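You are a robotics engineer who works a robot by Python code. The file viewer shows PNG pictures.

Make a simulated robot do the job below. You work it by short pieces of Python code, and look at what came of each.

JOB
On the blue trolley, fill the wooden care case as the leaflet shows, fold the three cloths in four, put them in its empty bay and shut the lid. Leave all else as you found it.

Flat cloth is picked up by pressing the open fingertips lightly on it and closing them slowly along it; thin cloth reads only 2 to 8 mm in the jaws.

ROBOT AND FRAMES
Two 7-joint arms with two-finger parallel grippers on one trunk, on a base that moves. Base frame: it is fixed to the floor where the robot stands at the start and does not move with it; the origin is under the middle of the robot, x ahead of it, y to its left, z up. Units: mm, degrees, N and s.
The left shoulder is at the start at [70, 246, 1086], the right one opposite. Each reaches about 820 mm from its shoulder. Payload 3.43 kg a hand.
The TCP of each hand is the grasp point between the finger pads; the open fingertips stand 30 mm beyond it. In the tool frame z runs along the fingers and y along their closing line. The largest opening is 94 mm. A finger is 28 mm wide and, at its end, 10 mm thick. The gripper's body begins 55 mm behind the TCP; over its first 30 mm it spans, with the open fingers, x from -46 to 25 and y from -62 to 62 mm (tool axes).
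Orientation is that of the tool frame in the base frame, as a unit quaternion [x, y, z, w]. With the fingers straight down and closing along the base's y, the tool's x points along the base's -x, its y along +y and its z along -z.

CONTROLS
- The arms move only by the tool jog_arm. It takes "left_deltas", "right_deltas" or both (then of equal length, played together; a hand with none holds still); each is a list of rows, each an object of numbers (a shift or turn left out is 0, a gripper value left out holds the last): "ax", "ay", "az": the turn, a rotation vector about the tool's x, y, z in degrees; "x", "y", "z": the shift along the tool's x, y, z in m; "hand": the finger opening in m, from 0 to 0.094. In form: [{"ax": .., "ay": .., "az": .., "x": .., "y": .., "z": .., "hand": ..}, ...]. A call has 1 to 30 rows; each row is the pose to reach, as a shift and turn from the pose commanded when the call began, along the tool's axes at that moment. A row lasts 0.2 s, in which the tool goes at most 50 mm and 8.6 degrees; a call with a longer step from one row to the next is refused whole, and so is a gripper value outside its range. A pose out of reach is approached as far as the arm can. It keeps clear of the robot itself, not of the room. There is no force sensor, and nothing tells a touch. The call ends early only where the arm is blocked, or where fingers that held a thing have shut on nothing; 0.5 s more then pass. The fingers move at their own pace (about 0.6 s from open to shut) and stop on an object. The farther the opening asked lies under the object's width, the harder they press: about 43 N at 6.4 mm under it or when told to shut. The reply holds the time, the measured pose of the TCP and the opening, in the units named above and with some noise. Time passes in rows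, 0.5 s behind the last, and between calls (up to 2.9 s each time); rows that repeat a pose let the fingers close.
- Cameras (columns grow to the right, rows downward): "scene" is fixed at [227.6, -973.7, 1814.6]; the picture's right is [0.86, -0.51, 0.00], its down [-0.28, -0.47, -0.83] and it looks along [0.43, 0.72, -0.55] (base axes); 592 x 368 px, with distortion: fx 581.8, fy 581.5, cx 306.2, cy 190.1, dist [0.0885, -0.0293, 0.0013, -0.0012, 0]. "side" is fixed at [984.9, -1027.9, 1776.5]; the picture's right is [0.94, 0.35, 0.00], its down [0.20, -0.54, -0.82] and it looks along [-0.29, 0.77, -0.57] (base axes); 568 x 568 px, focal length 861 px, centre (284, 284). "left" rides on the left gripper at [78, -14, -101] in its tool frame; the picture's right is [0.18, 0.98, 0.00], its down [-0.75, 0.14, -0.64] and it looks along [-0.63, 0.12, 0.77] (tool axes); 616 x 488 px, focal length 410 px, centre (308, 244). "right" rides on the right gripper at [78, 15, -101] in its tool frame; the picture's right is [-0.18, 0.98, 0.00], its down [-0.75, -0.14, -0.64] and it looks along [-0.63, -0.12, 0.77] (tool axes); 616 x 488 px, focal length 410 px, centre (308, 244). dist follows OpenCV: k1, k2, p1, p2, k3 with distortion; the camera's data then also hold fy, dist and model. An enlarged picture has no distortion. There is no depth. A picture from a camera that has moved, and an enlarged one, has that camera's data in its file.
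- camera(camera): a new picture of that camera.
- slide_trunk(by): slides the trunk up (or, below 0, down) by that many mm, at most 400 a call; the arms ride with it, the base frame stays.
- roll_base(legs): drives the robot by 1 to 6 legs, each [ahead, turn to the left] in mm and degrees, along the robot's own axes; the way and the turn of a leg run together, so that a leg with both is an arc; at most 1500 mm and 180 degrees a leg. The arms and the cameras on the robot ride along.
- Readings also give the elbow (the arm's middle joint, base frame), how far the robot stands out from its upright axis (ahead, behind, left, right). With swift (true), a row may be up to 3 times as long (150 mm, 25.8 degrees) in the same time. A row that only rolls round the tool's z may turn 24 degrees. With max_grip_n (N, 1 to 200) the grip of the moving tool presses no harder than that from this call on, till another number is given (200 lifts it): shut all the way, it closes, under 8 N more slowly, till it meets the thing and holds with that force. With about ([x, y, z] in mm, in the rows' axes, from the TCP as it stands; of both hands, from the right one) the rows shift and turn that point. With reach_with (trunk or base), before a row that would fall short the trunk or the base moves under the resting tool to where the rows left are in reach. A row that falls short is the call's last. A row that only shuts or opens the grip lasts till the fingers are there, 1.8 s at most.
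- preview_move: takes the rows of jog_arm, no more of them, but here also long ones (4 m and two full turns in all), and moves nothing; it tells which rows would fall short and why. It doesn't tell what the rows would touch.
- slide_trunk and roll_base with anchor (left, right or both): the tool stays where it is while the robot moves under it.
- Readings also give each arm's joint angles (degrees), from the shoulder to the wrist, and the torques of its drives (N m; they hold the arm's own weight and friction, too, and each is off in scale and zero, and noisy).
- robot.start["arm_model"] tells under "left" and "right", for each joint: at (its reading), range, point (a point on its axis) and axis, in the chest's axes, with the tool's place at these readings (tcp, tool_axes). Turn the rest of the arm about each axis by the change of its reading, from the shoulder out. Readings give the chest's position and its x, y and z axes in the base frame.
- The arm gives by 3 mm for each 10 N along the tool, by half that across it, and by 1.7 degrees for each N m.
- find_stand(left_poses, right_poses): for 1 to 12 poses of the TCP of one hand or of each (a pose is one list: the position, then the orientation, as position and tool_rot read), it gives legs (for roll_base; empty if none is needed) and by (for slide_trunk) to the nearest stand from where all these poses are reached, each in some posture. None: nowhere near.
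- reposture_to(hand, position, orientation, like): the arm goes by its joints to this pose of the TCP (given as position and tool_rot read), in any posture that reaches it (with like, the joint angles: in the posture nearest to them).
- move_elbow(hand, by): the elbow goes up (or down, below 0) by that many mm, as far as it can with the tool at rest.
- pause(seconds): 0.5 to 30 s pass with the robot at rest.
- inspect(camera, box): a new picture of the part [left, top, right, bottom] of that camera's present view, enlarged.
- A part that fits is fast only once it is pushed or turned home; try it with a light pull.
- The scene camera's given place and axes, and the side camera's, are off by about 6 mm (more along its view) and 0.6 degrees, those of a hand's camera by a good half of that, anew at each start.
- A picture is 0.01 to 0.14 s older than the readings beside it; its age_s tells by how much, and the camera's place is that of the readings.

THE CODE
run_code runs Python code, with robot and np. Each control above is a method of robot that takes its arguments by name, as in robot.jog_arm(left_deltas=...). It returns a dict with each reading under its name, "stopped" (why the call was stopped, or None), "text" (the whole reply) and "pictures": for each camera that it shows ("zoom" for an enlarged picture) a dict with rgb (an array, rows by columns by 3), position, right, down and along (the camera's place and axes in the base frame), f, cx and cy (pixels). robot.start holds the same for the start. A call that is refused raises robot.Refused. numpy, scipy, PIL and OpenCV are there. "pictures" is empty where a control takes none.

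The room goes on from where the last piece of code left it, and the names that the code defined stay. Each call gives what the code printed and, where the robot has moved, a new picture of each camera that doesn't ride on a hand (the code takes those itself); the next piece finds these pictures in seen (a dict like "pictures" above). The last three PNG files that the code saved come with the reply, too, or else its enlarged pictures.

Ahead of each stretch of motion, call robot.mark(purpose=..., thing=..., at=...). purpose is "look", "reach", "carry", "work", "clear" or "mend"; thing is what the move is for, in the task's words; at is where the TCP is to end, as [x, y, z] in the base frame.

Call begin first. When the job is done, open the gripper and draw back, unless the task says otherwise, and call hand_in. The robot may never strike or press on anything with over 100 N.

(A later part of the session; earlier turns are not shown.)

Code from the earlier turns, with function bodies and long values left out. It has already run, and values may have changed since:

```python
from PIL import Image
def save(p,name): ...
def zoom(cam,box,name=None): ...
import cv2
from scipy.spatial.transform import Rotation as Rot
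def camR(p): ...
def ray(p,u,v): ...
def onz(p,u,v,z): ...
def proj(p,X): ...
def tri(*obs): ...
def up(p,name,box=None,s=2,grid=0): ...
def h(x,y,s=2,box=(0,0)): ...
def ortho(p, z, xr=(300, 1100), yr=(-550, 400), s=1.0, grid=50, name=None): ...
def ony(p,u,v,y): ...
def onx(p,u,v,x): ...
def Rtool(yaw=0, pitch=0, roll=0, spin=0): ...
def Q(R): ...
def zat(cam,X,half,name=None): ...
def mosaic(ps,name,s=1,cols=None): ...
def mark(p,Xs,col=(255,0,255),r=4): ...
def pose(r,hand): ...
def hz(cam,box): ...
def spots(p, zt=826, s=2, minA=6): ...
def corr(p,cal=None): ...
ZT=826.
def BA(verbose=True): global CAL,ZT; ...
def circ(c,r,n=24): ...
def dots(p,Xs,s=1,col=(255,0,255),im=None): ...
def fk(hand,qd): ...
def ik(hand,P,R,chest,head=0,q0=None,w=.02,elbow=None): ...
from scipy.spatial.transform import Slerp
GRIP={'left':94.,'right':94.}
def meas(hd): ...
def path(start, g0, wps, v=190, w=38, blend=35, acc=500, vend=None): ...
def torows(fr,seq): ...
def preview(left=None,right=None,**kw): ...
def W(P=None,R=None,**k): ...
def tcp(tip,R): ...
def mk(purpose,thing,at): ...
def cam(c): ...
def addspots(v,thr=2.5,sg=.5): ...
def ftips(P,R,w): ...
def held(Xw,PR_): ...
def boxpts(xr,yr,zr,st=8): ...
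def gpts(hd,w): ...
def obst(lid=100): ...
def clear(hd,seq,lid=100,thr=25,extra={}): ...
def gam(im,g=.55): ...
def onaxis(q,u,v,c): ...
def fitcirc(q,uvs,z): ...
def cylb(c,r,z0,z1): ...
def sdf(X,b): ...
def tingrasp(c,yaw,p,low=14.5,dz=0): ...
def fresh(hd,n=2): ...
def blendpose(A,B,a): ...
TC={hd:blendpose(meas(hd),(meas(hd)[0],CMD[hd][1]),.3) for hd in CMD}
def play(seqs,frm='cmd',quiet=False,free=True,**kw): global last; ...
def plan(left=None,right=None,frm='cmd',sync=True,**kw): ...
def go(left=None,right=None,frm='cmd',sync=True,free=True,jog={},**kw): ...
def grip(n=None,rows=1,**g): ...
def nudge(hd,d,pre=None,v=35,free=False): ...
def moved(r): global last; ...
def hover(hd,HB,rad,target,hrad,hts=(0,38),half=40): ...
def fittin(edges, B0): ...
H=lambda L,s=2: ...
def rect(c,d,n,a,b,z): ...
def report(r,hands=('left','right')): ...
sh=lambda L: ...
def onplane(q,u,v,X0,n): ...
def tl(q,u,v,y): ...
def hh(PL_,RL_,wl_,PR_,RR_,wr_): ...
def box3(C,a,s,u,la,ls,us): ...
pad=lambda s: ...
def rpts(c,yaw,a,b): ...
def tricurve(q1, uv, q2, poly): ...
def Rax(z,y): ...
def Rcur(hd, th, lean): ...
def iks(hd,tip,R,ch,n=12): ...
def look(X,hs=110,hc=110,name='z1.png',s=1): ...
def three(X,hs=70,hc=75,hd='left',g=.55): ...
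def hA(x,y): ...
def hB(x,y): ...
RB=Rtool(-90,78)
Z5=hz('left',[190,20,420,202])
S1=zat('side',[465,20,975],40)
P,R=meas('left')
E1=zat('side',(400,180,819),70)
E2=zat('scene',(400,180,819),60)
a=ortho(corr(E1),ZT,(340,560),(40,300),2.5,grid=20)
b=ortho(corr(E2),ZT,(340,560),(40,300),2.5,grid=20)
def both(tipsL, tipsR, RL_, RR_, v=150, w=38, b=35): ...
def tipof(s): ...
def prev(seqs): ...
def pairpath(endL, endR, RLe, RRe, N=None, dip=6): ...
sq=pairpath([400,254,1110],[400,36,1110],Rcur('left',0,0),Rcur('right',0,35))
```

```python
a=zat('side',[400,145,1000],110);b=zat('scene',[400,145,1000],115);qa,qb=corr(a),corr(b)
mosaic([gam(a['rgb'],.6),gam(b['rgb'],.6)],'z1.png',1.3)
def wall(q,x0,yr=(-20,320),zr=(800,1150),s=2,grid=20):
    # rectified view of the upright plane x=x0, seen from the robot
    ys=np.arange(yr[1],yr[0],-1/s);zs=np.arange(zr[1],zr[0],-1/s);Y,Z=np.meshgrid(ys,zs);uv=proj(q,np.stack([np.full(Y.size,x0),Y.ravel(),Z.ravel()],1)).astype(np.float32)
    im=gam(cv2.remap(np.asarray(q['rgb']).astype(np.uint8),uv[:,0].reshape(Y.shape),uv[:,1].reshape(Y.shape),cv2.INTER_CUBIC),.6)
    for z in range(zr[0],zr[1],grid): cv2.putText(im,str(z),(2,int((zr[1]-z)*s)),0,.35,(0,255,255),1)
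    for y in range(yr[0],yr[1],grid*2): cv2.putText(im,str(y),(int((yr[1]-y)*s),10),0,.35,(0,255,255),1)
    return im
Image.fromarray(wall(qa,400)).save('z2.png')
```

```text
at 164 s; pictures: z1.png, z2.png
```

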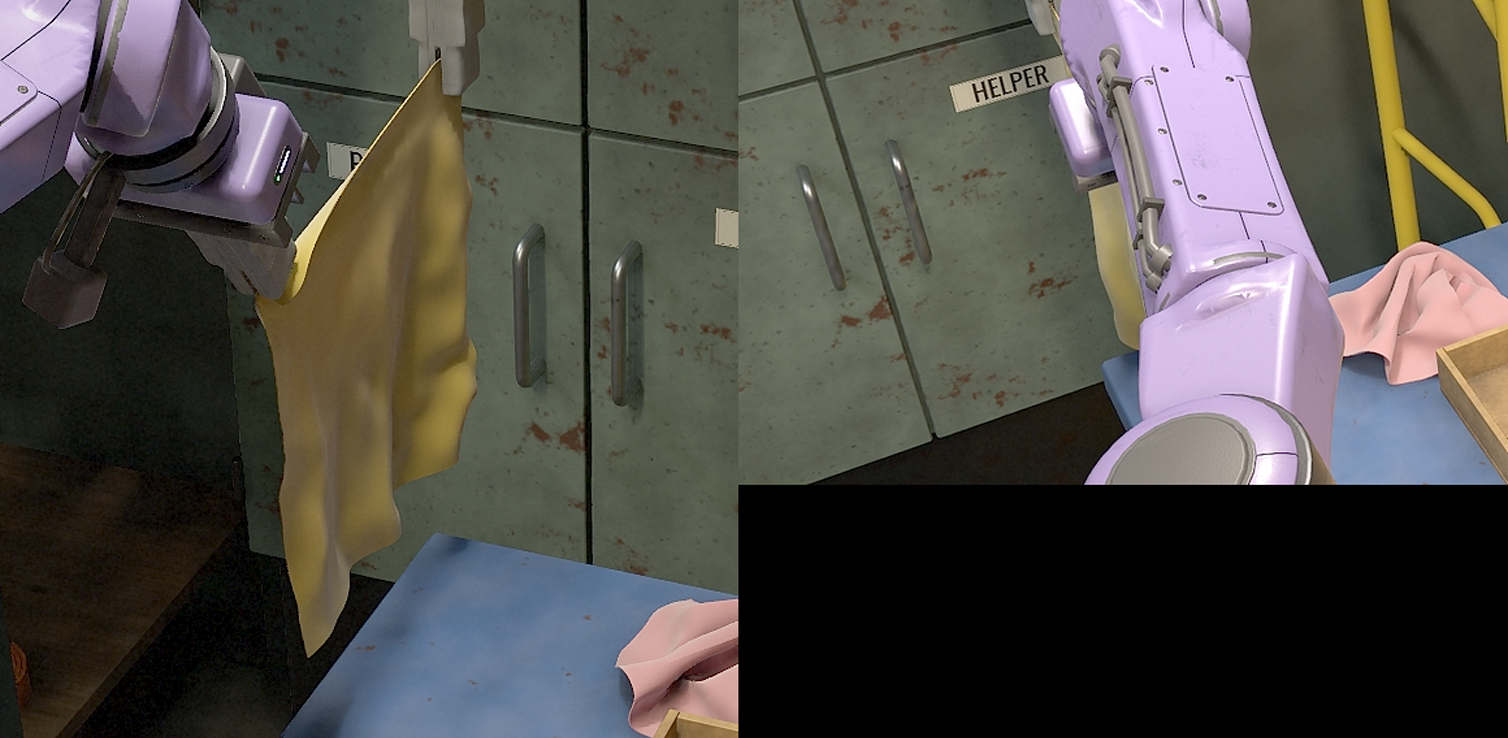

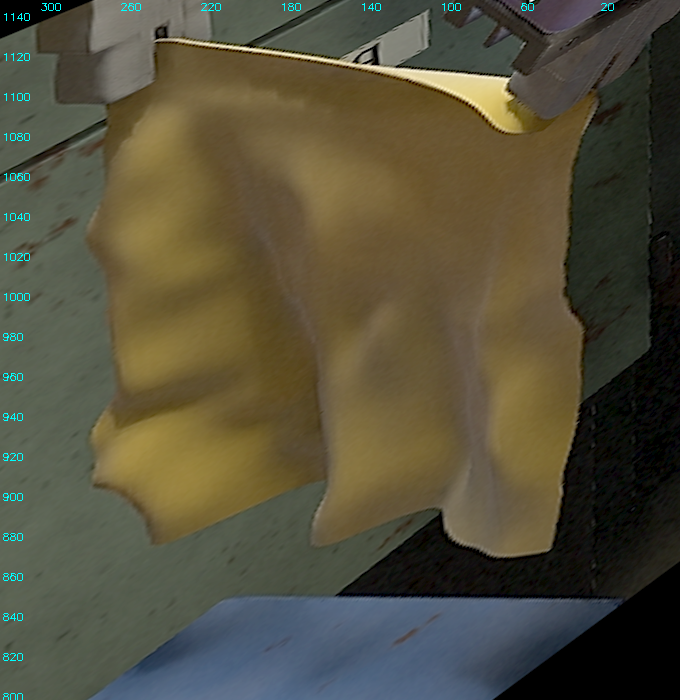

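```python
YL,YR=253.5,40.0
def curt(wp,leanL=0,leanR=35,v=150,b=35,dzR=0):
    # wp: (x,z,th) of the fingertips
    return both([[x,YL,z] for x,z,t in wp],[[x,YR,z+dzR] for x,z,t in wp],[Rcur('left',t,leanL) for x,z,t in wp],[Rcur('right',t,leanR) for x,z,t in wp],v=v,b=b)
sq=curt([(355,1085,0),(352,995,0),(420,962,0),(522,935,0)],v=120,dzR=-3);prev(sq)
mk('work','yellow cloth (lay it flat)',sq['left'][-1][0])
play(sq)
def top(X=(430,140,819),hs=100,hc=100,z=None,xr=(330,600),yr=(-10,300),s=2.2):
    a=corr(zat('side',X,hs));b=corr(zat('scene',X,hc));z=ZT+1.5 if z is None else z
    mosaic([gam(a['rgb'],.65),gam(b['rgb'],.65)],'z1.png',1.3)
    mosaic([gam(ortho(a,z,xr,yr,s,grid=20),.65),gam(ortho(b,z,xr,yr,s,grid=20),.65)],'z2.png');return a,b
qa,qb=top()
```

```text
15 rows: every row is in reach
left at [522.  253.5 965.3] err [0.  0.  0.3] rot err [ 0.1 -0.1  0.2] w 1.6 elbow [243.0, 404.0, 1267.1] q [118.4, 53.1, 46.6, 95.7, -51.1, -82.0, -32.7]
right at [521.6  22.7 956.2] err [-0.4 -0.1 -0.4] rot err [0.4 0.3 0.2] w 1.0 elbow [343.0, -369.0, 1152.0] q [81.9, 17.9, 87.3, 80.1, -60.1, -62.2, -18.4]
t 167.7 chest [-6.9, -59.8, 1193.4] stopped None
   NOTE ["left joints allow a turn about the tool's z of: [150.0, -280.0]", "right joints allow a turn about the tool's z of: [260.0, -160.0]"]
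at 168 s; pictures: scene, side, z1.png, z2.png
```

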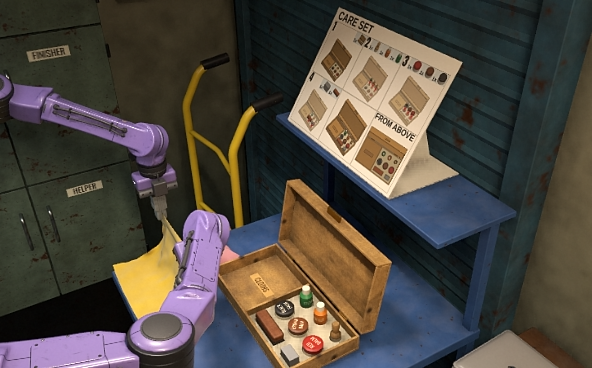

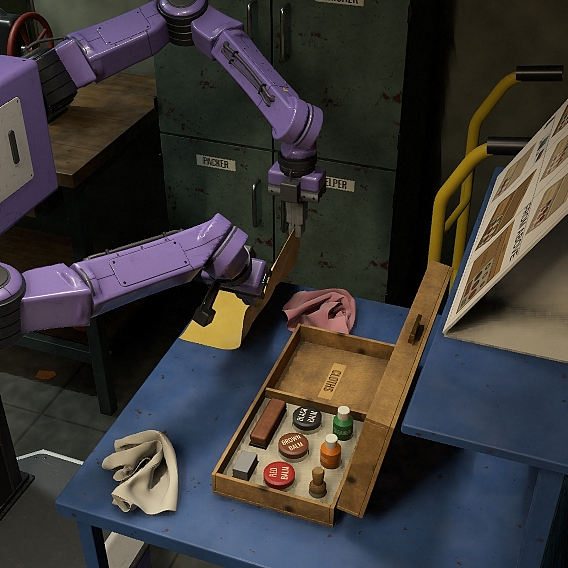

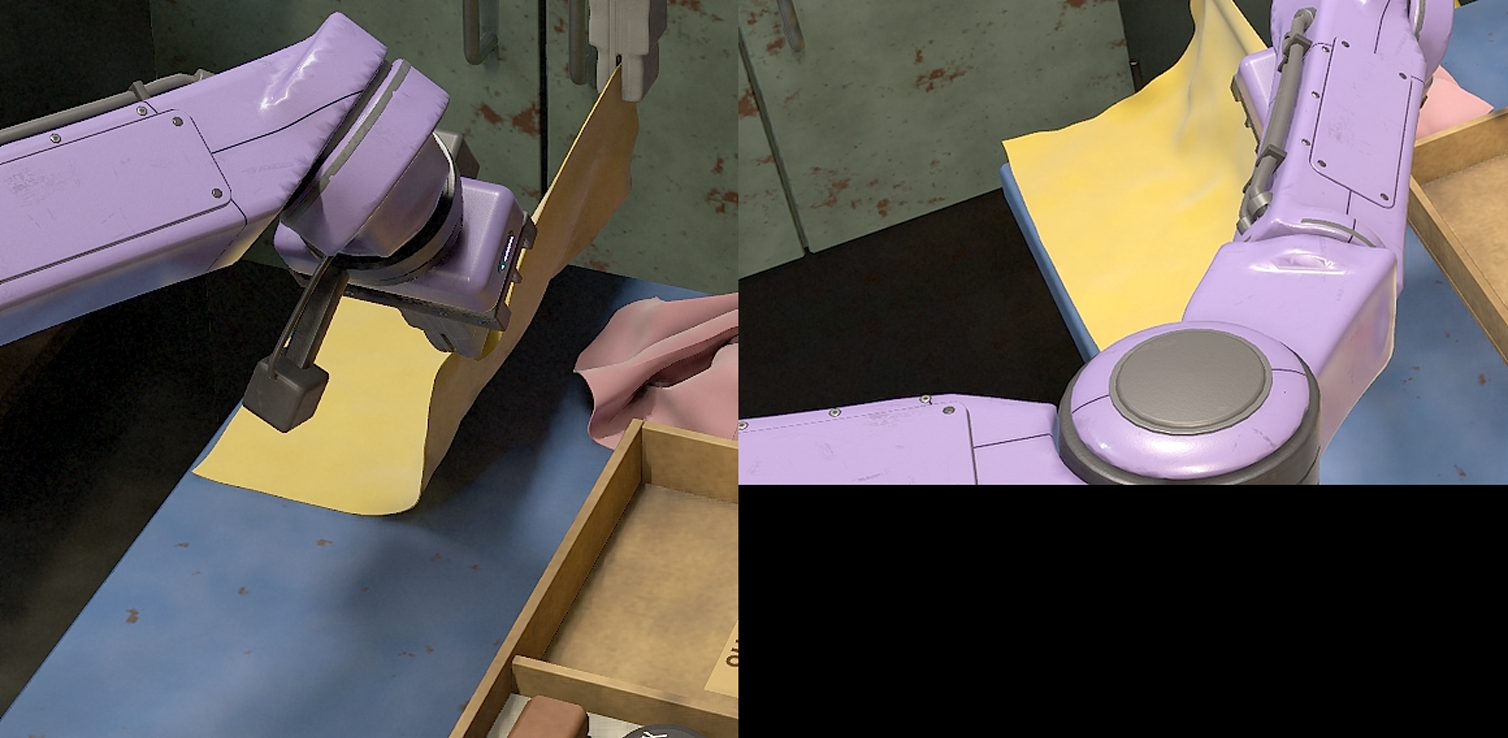

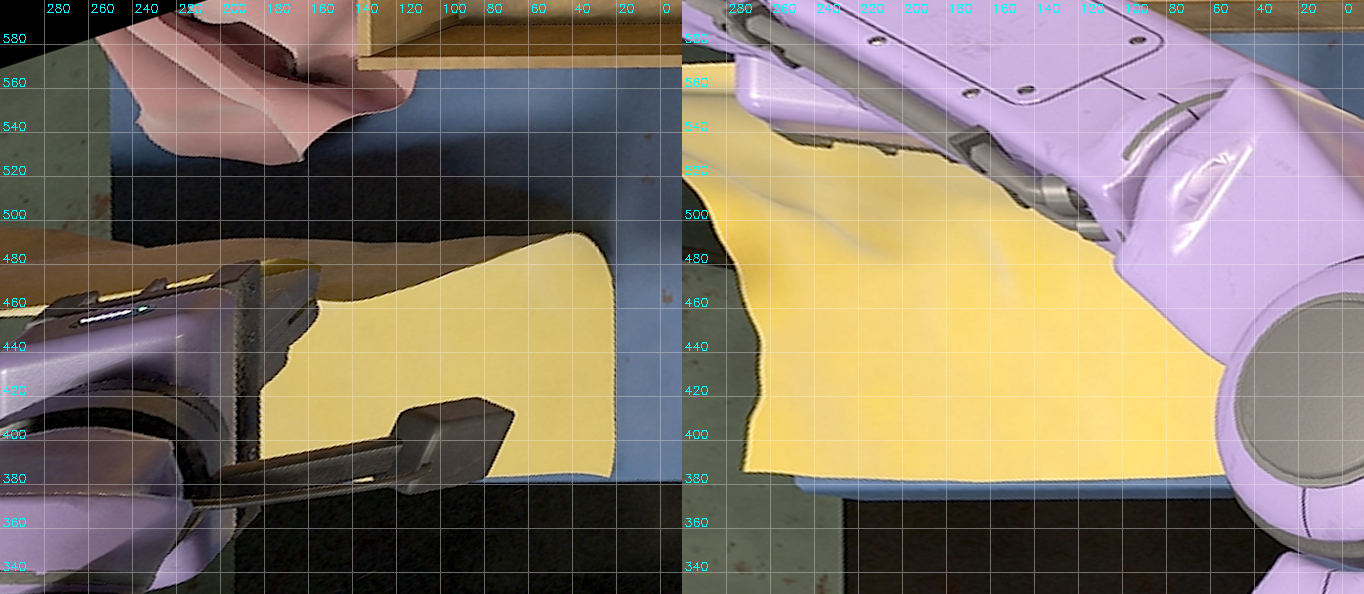

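```python
sq=curt([(492,929,8),(452,902,25),(418,862,42)],leanR=30,v=110,dzR=-2);prev(sq)
prev({hd:sq[hd]+[(tcp([397,y,830],Rcur(hd,48,ln)),Rcur(hd,48,ln),0)] for hd,y,ln in(('left',YL,0),('right',YR,30))})
mk('work','yellow cloth (first fold)',sq['left'][-1][0])
```

```text
8 rows: every row is in reach
9 rows: every row is in reach
at 168 s; pictures: scene, side
```

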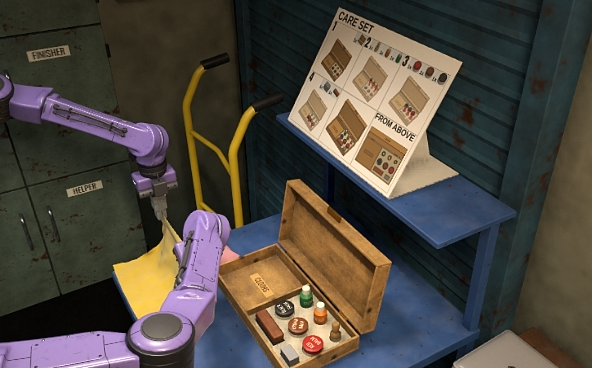

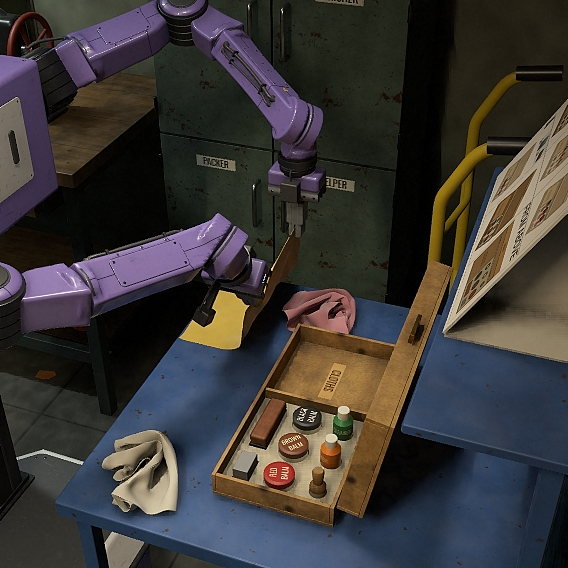

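```python
play(sq)
qa,qb=top()
a=cam('left');b=cam('right');mosaic([gam(a['rgb'],.6),gam(b['rgb'],.6)],'z3.png')
```

```text
left at [398.7 254.4 885. ] err [0.8 0.9 0.7] rot err [-0.2  0.2  0. ] w 1.6 elbow [56.0, 475.0, 1159.0] q [117.2, 97.4, 25.4, 139.4, -150.3, -56.6, -1.2]
right at [400.5  25.5 879.4] err [-0.1  0.5  0.1] rot err [-0.1 -0.   0.2] w 1.0 elbow [327.1, -387.0, 1106.0] q [73.8, 21.3, 69.3, 116.4, -150.0, -67.3, 40.8]
t 170.2 chest [-6.8, -59.8, 1194.1] stopped None
   NOTE ["left joints allow a turn about the tool's z of: [170.0, -220.0]", "right joints allow a turn about the tool's z of: [210.0, -150.0]"]
at 170 s; pictures: scene, side, z1.png, z2.png, z3.png
```

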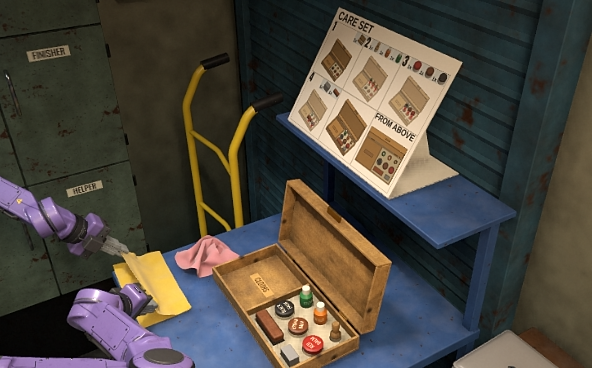

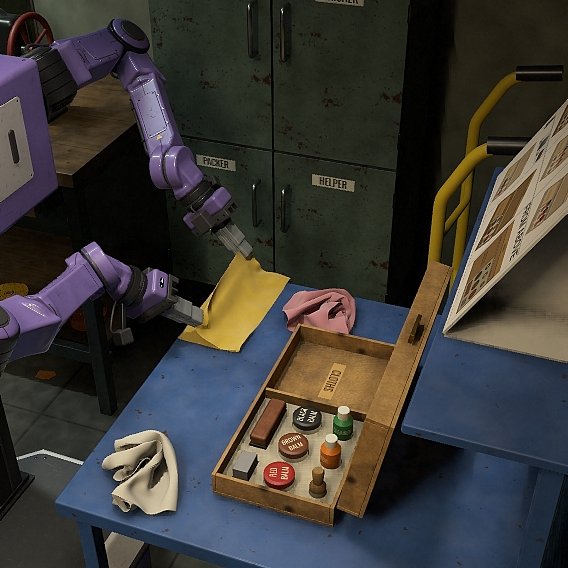

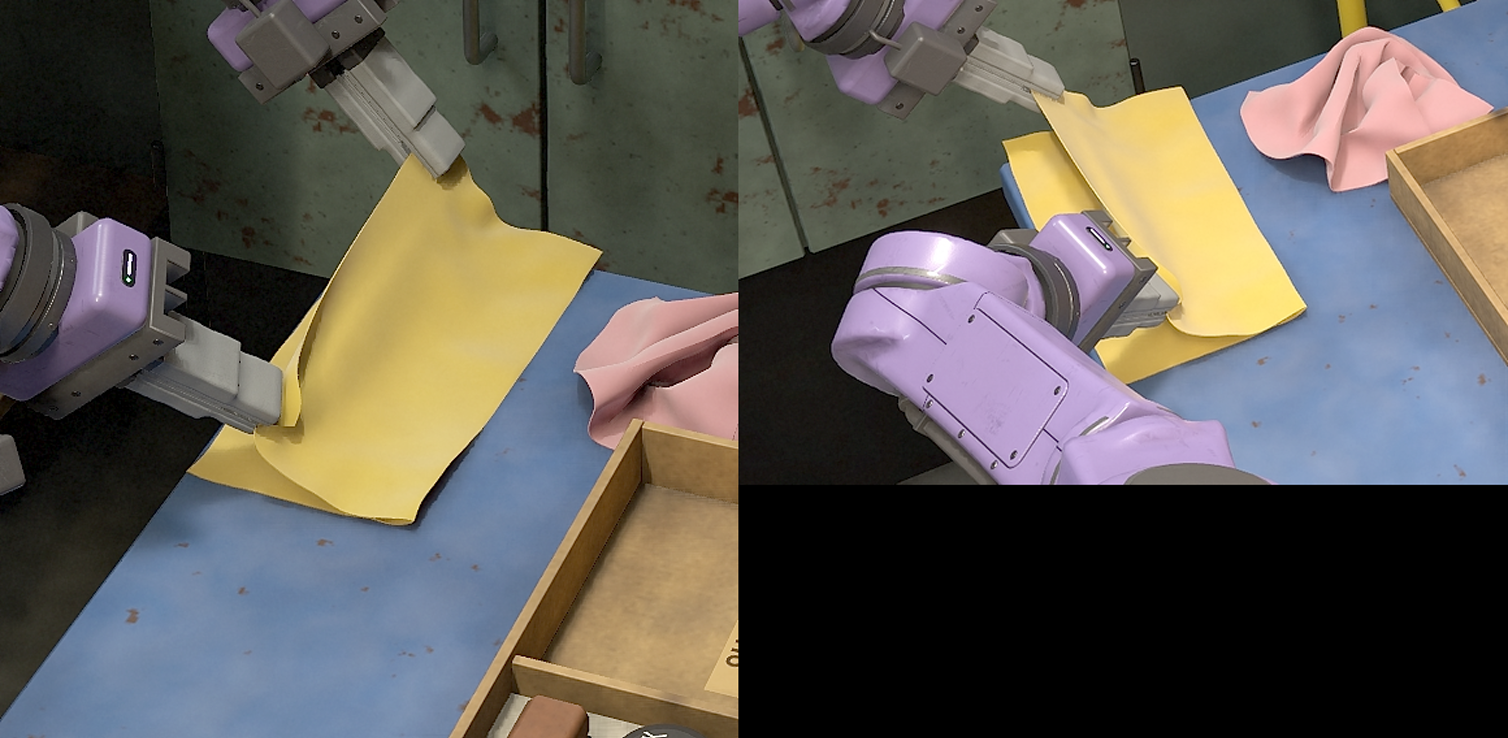

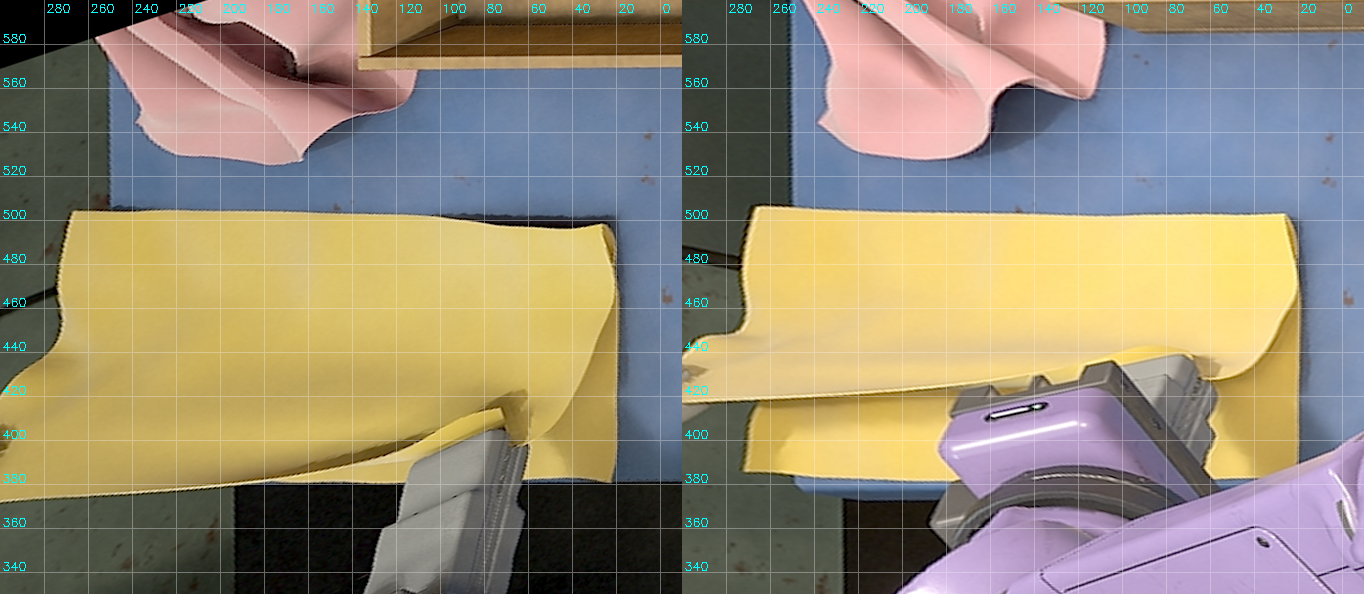

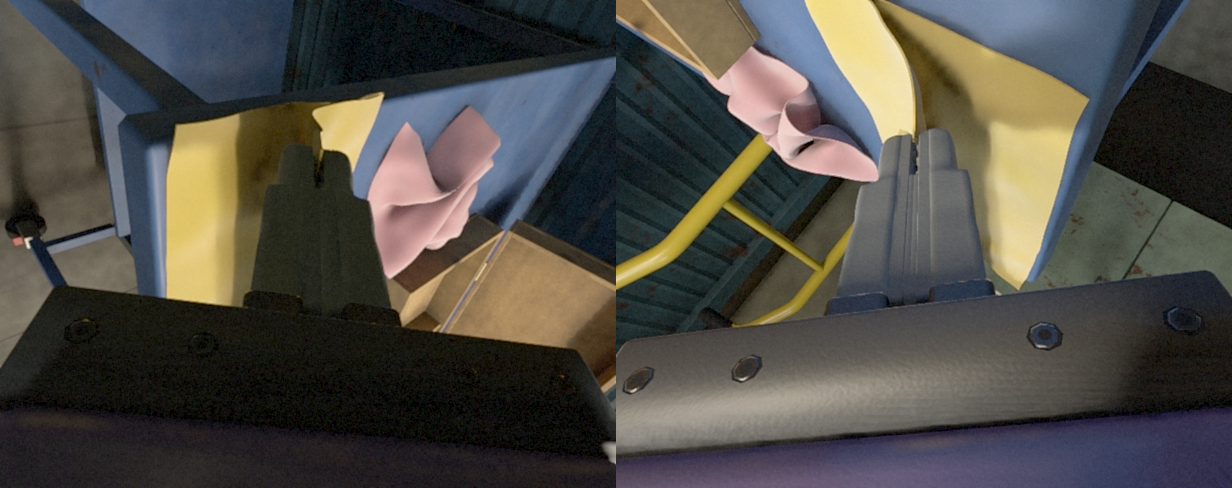

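```python
sq=both([[404,YL,845],[396,YL,831]],[[407,YR-1,846],[400,YR-1,834]],[Rcur('left',46,0),Rcur('left',48,0)],[Rcur('right',46,28),Rcur('right',48,26)],v=70,b=8);prev(sq)
play(sq)
qa,qb=top()
```

```text
4 rows: every row is in reach
left at [373.8 253.6 851.2] err [0.1 0.1 0.1] rot err [ 0.1  0.  -0.1] w 1.6 elbow [-61.0, 403.0, 1045.0] q [130.9, 132.5, 7.5, 138.2, -163.6, -50.7, -31.0]
right at [380.2  25.5 851.7] err [ 0.2 -0.3 -0.3] rot err [ 0.  -0.1  0.4] w 1.0 elbow [319.0, -370.0, 1073.0] q [67.3, 17.7, 66.6, 115.0, -157.5, -79.0, 46.9]
t 171.5 chest [-6.5, -59.8, 1193.6] stopped None
   NOTE ["left joints allow a turn about the tool's z of: [140.0, -220.0]", "right joints allow a turn about the tool's z of: [140.0, -140.0]"]
at 172 s; pictures: scene, side, z1.png, z2.png
```

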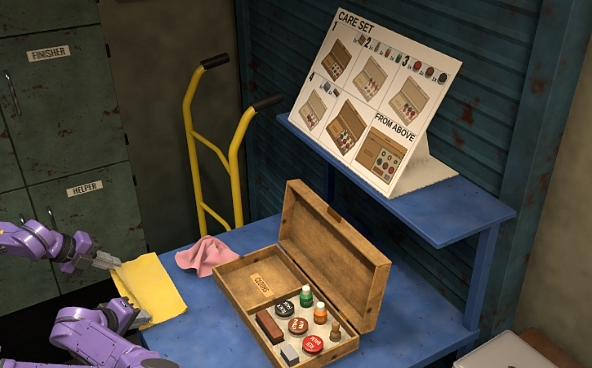

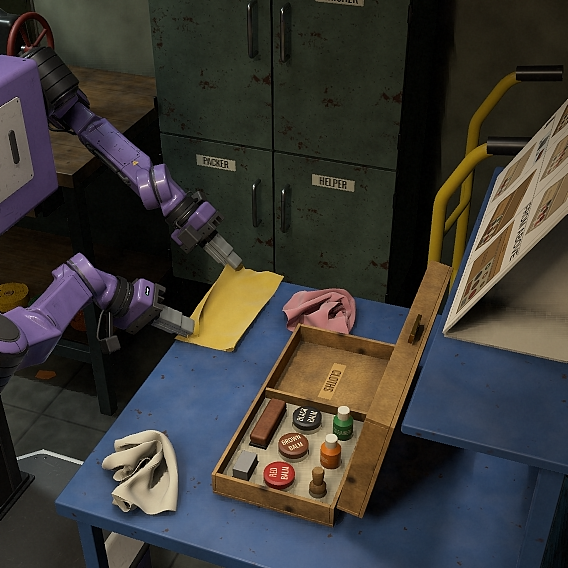

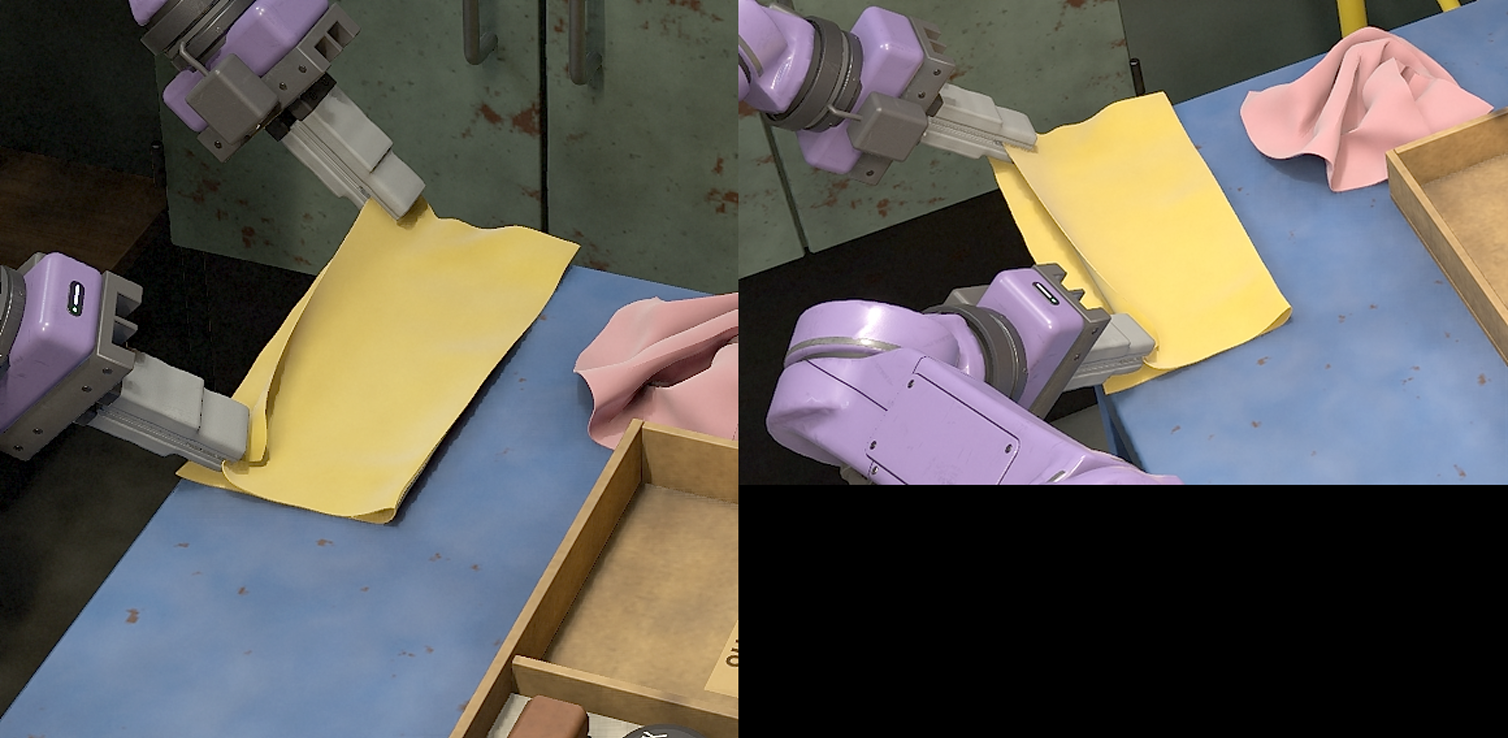

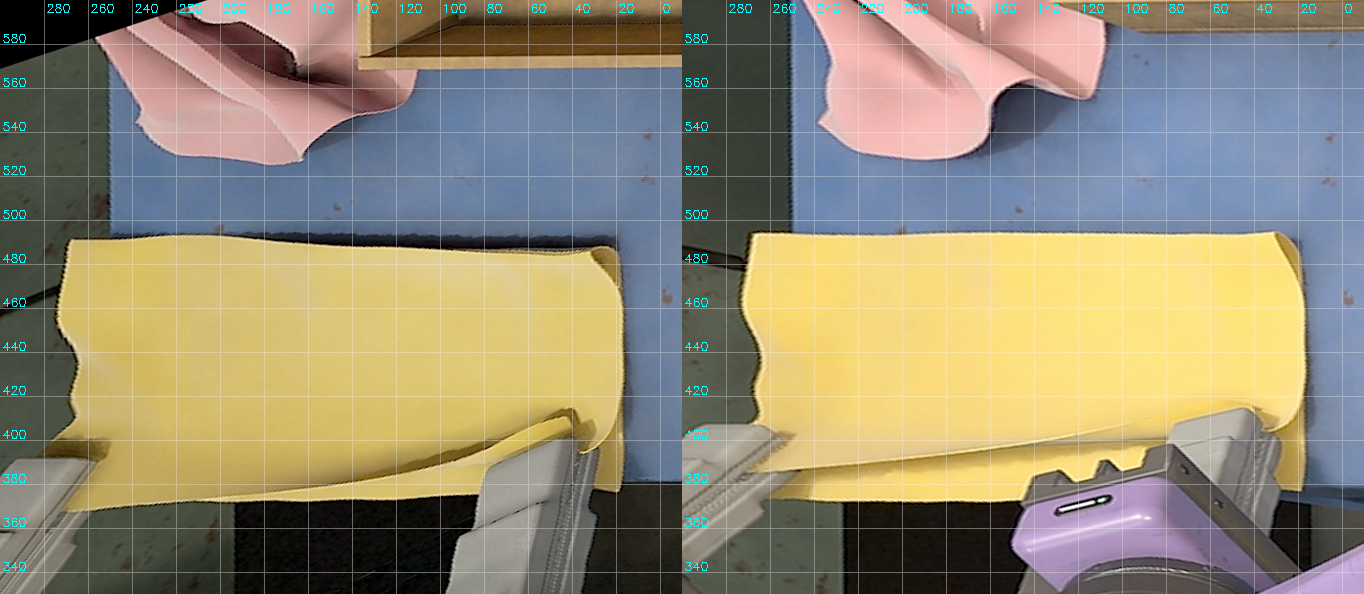

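```python
RLf,RRf=Rcur('left',42,0),Rcur('right',46,26)
sq=both([[408,YL,862],[397,YL,866],[385,YL,832]],[[412,YR-1,862],[401,YR-1,866],[389,YR-1,835]],[Rcur('left',38,0),Rcur('left',38,0),RLf],[Rcur('right',42,26),Rcur('right',42,26),RRf],v=70,b=10);prev(sq)
s2={hd:list(sq[hd]) for hd in sq}
PLe,PRe=sq['left'][-1][0],sq['right'][-1][0]
s2['left']+=[(PLe+[-3,45,0],RLf,14)];s2['right']+=[(PRe+[-35,-10,5],RRf,14)];prev(s2)
```

```text
7 rows: every row is in reach
8 rows: every row is in reach
at 172 s; pictures: scene, side
```

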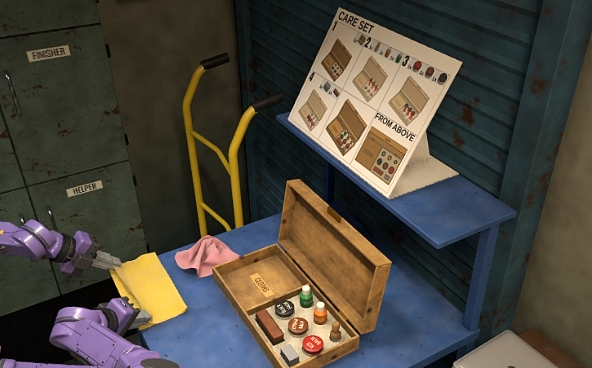

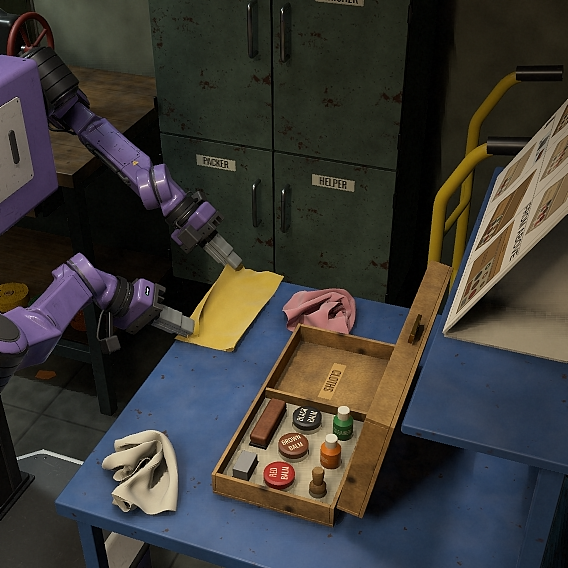

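```python
mk('work','yellow cloth (even the first fold)',sq['left'][-1][0])
play(sq)
qa,qb=top()
```

```text
left at [364.5 253.3 854. ] err [-0.4 -0.2 -0.3] rot err [ 0.1  0.2 -0. ] w 1.6 elbow [-50.0, 415.0, 1056.0] q [130.7, 128.8, 9.6, 140.2, -153.1, -58.6, -30.3]
right at [369.6  25.7 854.2] err [-0.  -0.1  0.5] rot err [0.1 0.1 0.2] w 1.0 elbow [319.0, -371.0, 1073.0] q [67.3, 17.9, 67.2, 116.6, -154.8, -80.1, 47.1]
t 173.5 chest [-6.7, -59.7, 1193.5] stopped None
   NOTE ["left joints allow a turn about the tool's z of: [180.0, -220.0]", "right joints allow a turn about the tool's z of: [150.0, -150.0]"]
at 173 s; pictures: scene, side, z1.png, z2.png
```

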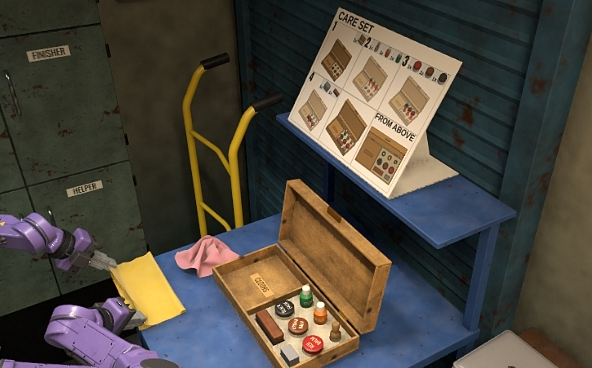

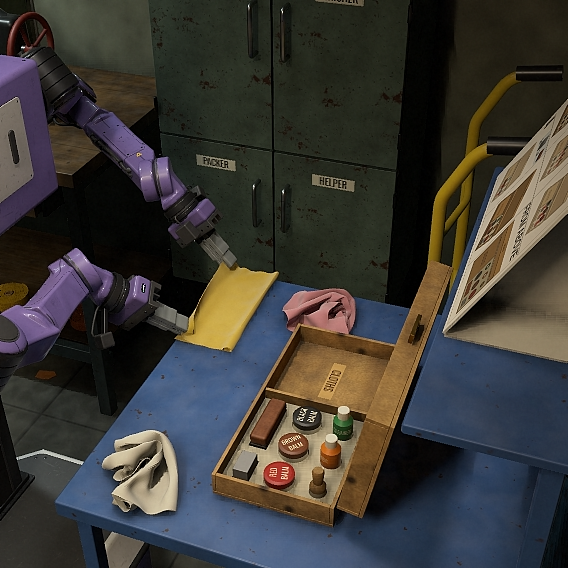

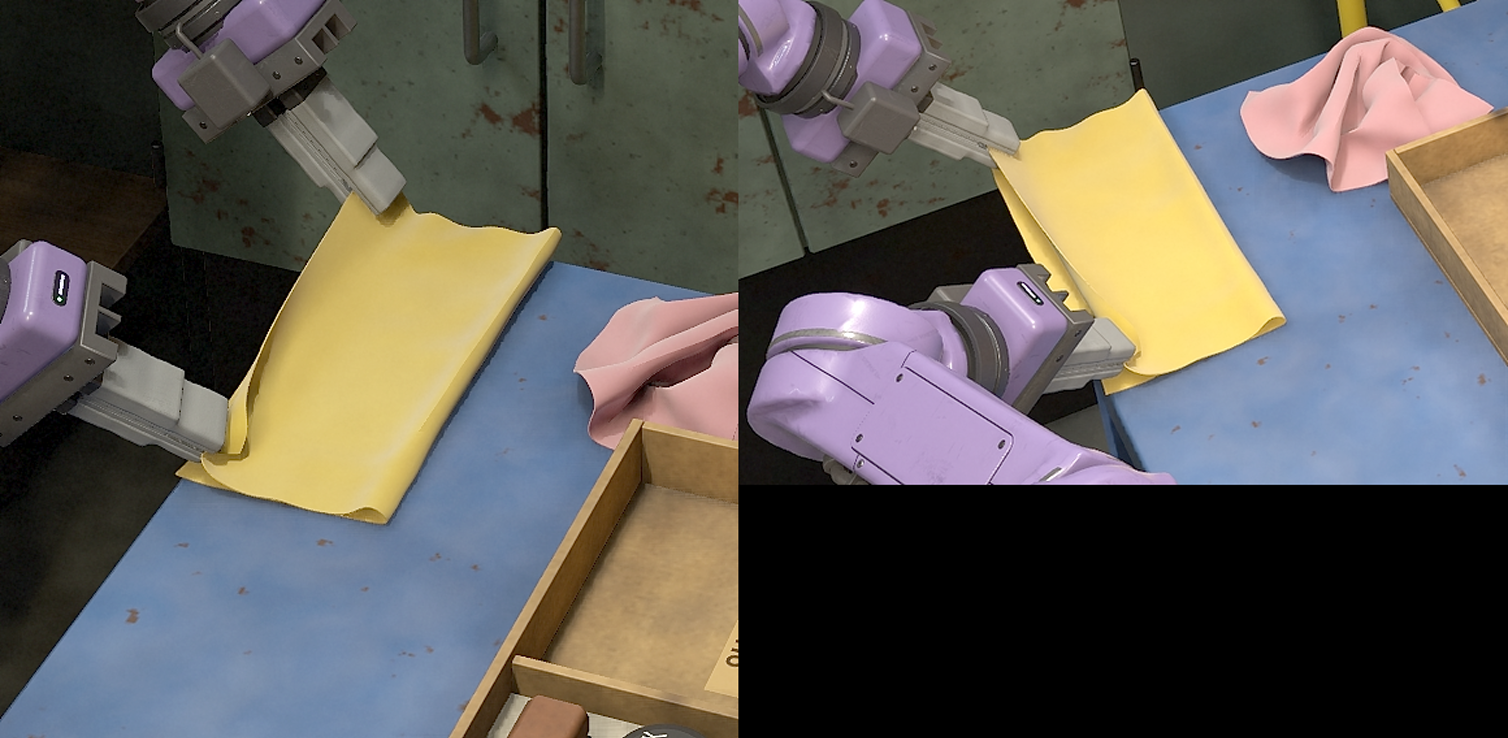

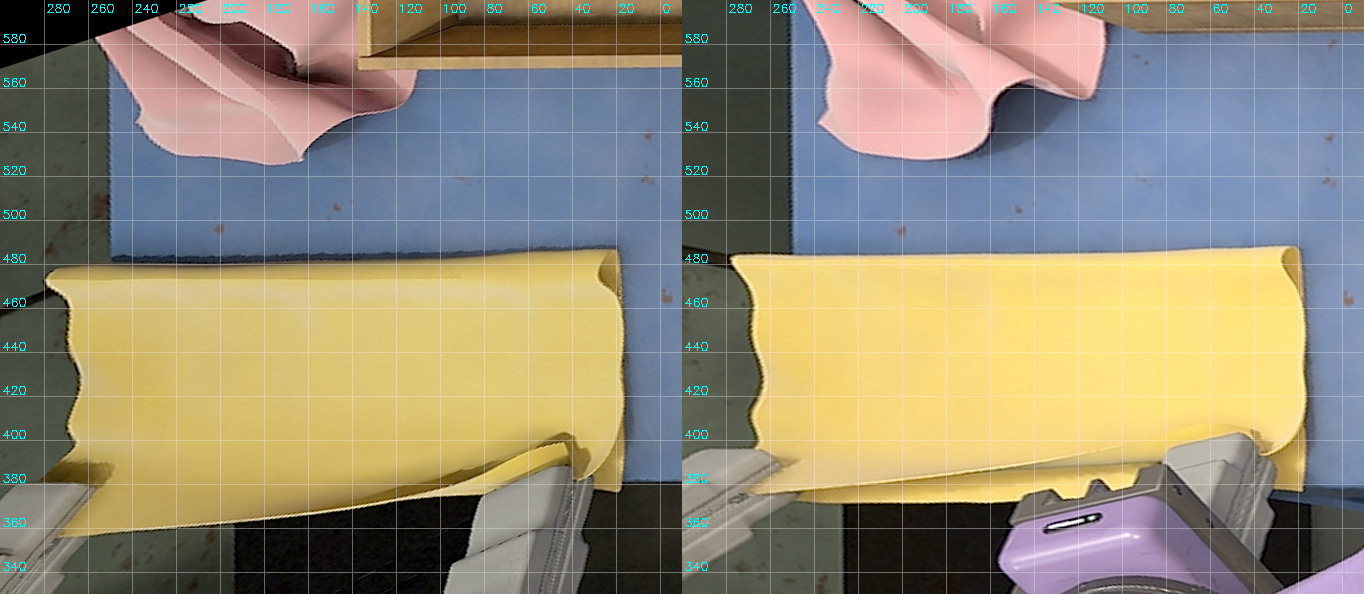

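```python
(PLe,RLe),(PRe,RRe)=TC['left'],TC['right']
mk('clear','yellow cloth',PLe+[-14,48,6])
sL_=[(PLe+[2,0,4.5],RLe,14)]*2+[(PLe+[-3,8,4],RLe,14),(PLe+[-9,26,4],RLe,14),(PLe+[-14,48,6],RLe,14)]
sR_=[(PRe+[-1,0,3.5],RRe,11)]*2+[(PRe+[-8,-1,3.5],RRe,11),(PRe+[-22,-5,5],RRe,11),(PRe+[-36,-14,12],RRe,11)]
prev({'left':sL_,'right':sR_})
play({'left':sL_,'right':sR_})
qa,qb=top()
```

```text
5 rows: every row is in reach
left at [350.7 302.4 860.6] err [0.  1.  0.5] rot err [-0.   0.1 -0.2] w 13.8 elbow [-75.0, 422.0, 1096.0] q [115.9, 128.3, 26.4, 139.4, -146.6, -48.0, -38.3]
right at [333.7  10.6 866.5] err [ 0.1 -1.2  0.5] rot err [ 0.   0.1 -0.3] w 11.0 elbow [313.0, -381.0, 1068.0] q [65.8, 20.0, 66.4, 124.1, -154.2, -88.3, 50.8]
t 175.0 chest [-7.3, -60.0, 1193.5] stopped None
   NOTE ["left joints allow a turn about the tool's z of: [160.0, -230.0]", "right joints allow a turn about the tool's z of: [140.0, -150.0]"]
at 175 s; pictures: scene, side, z1.png, z2.png
```

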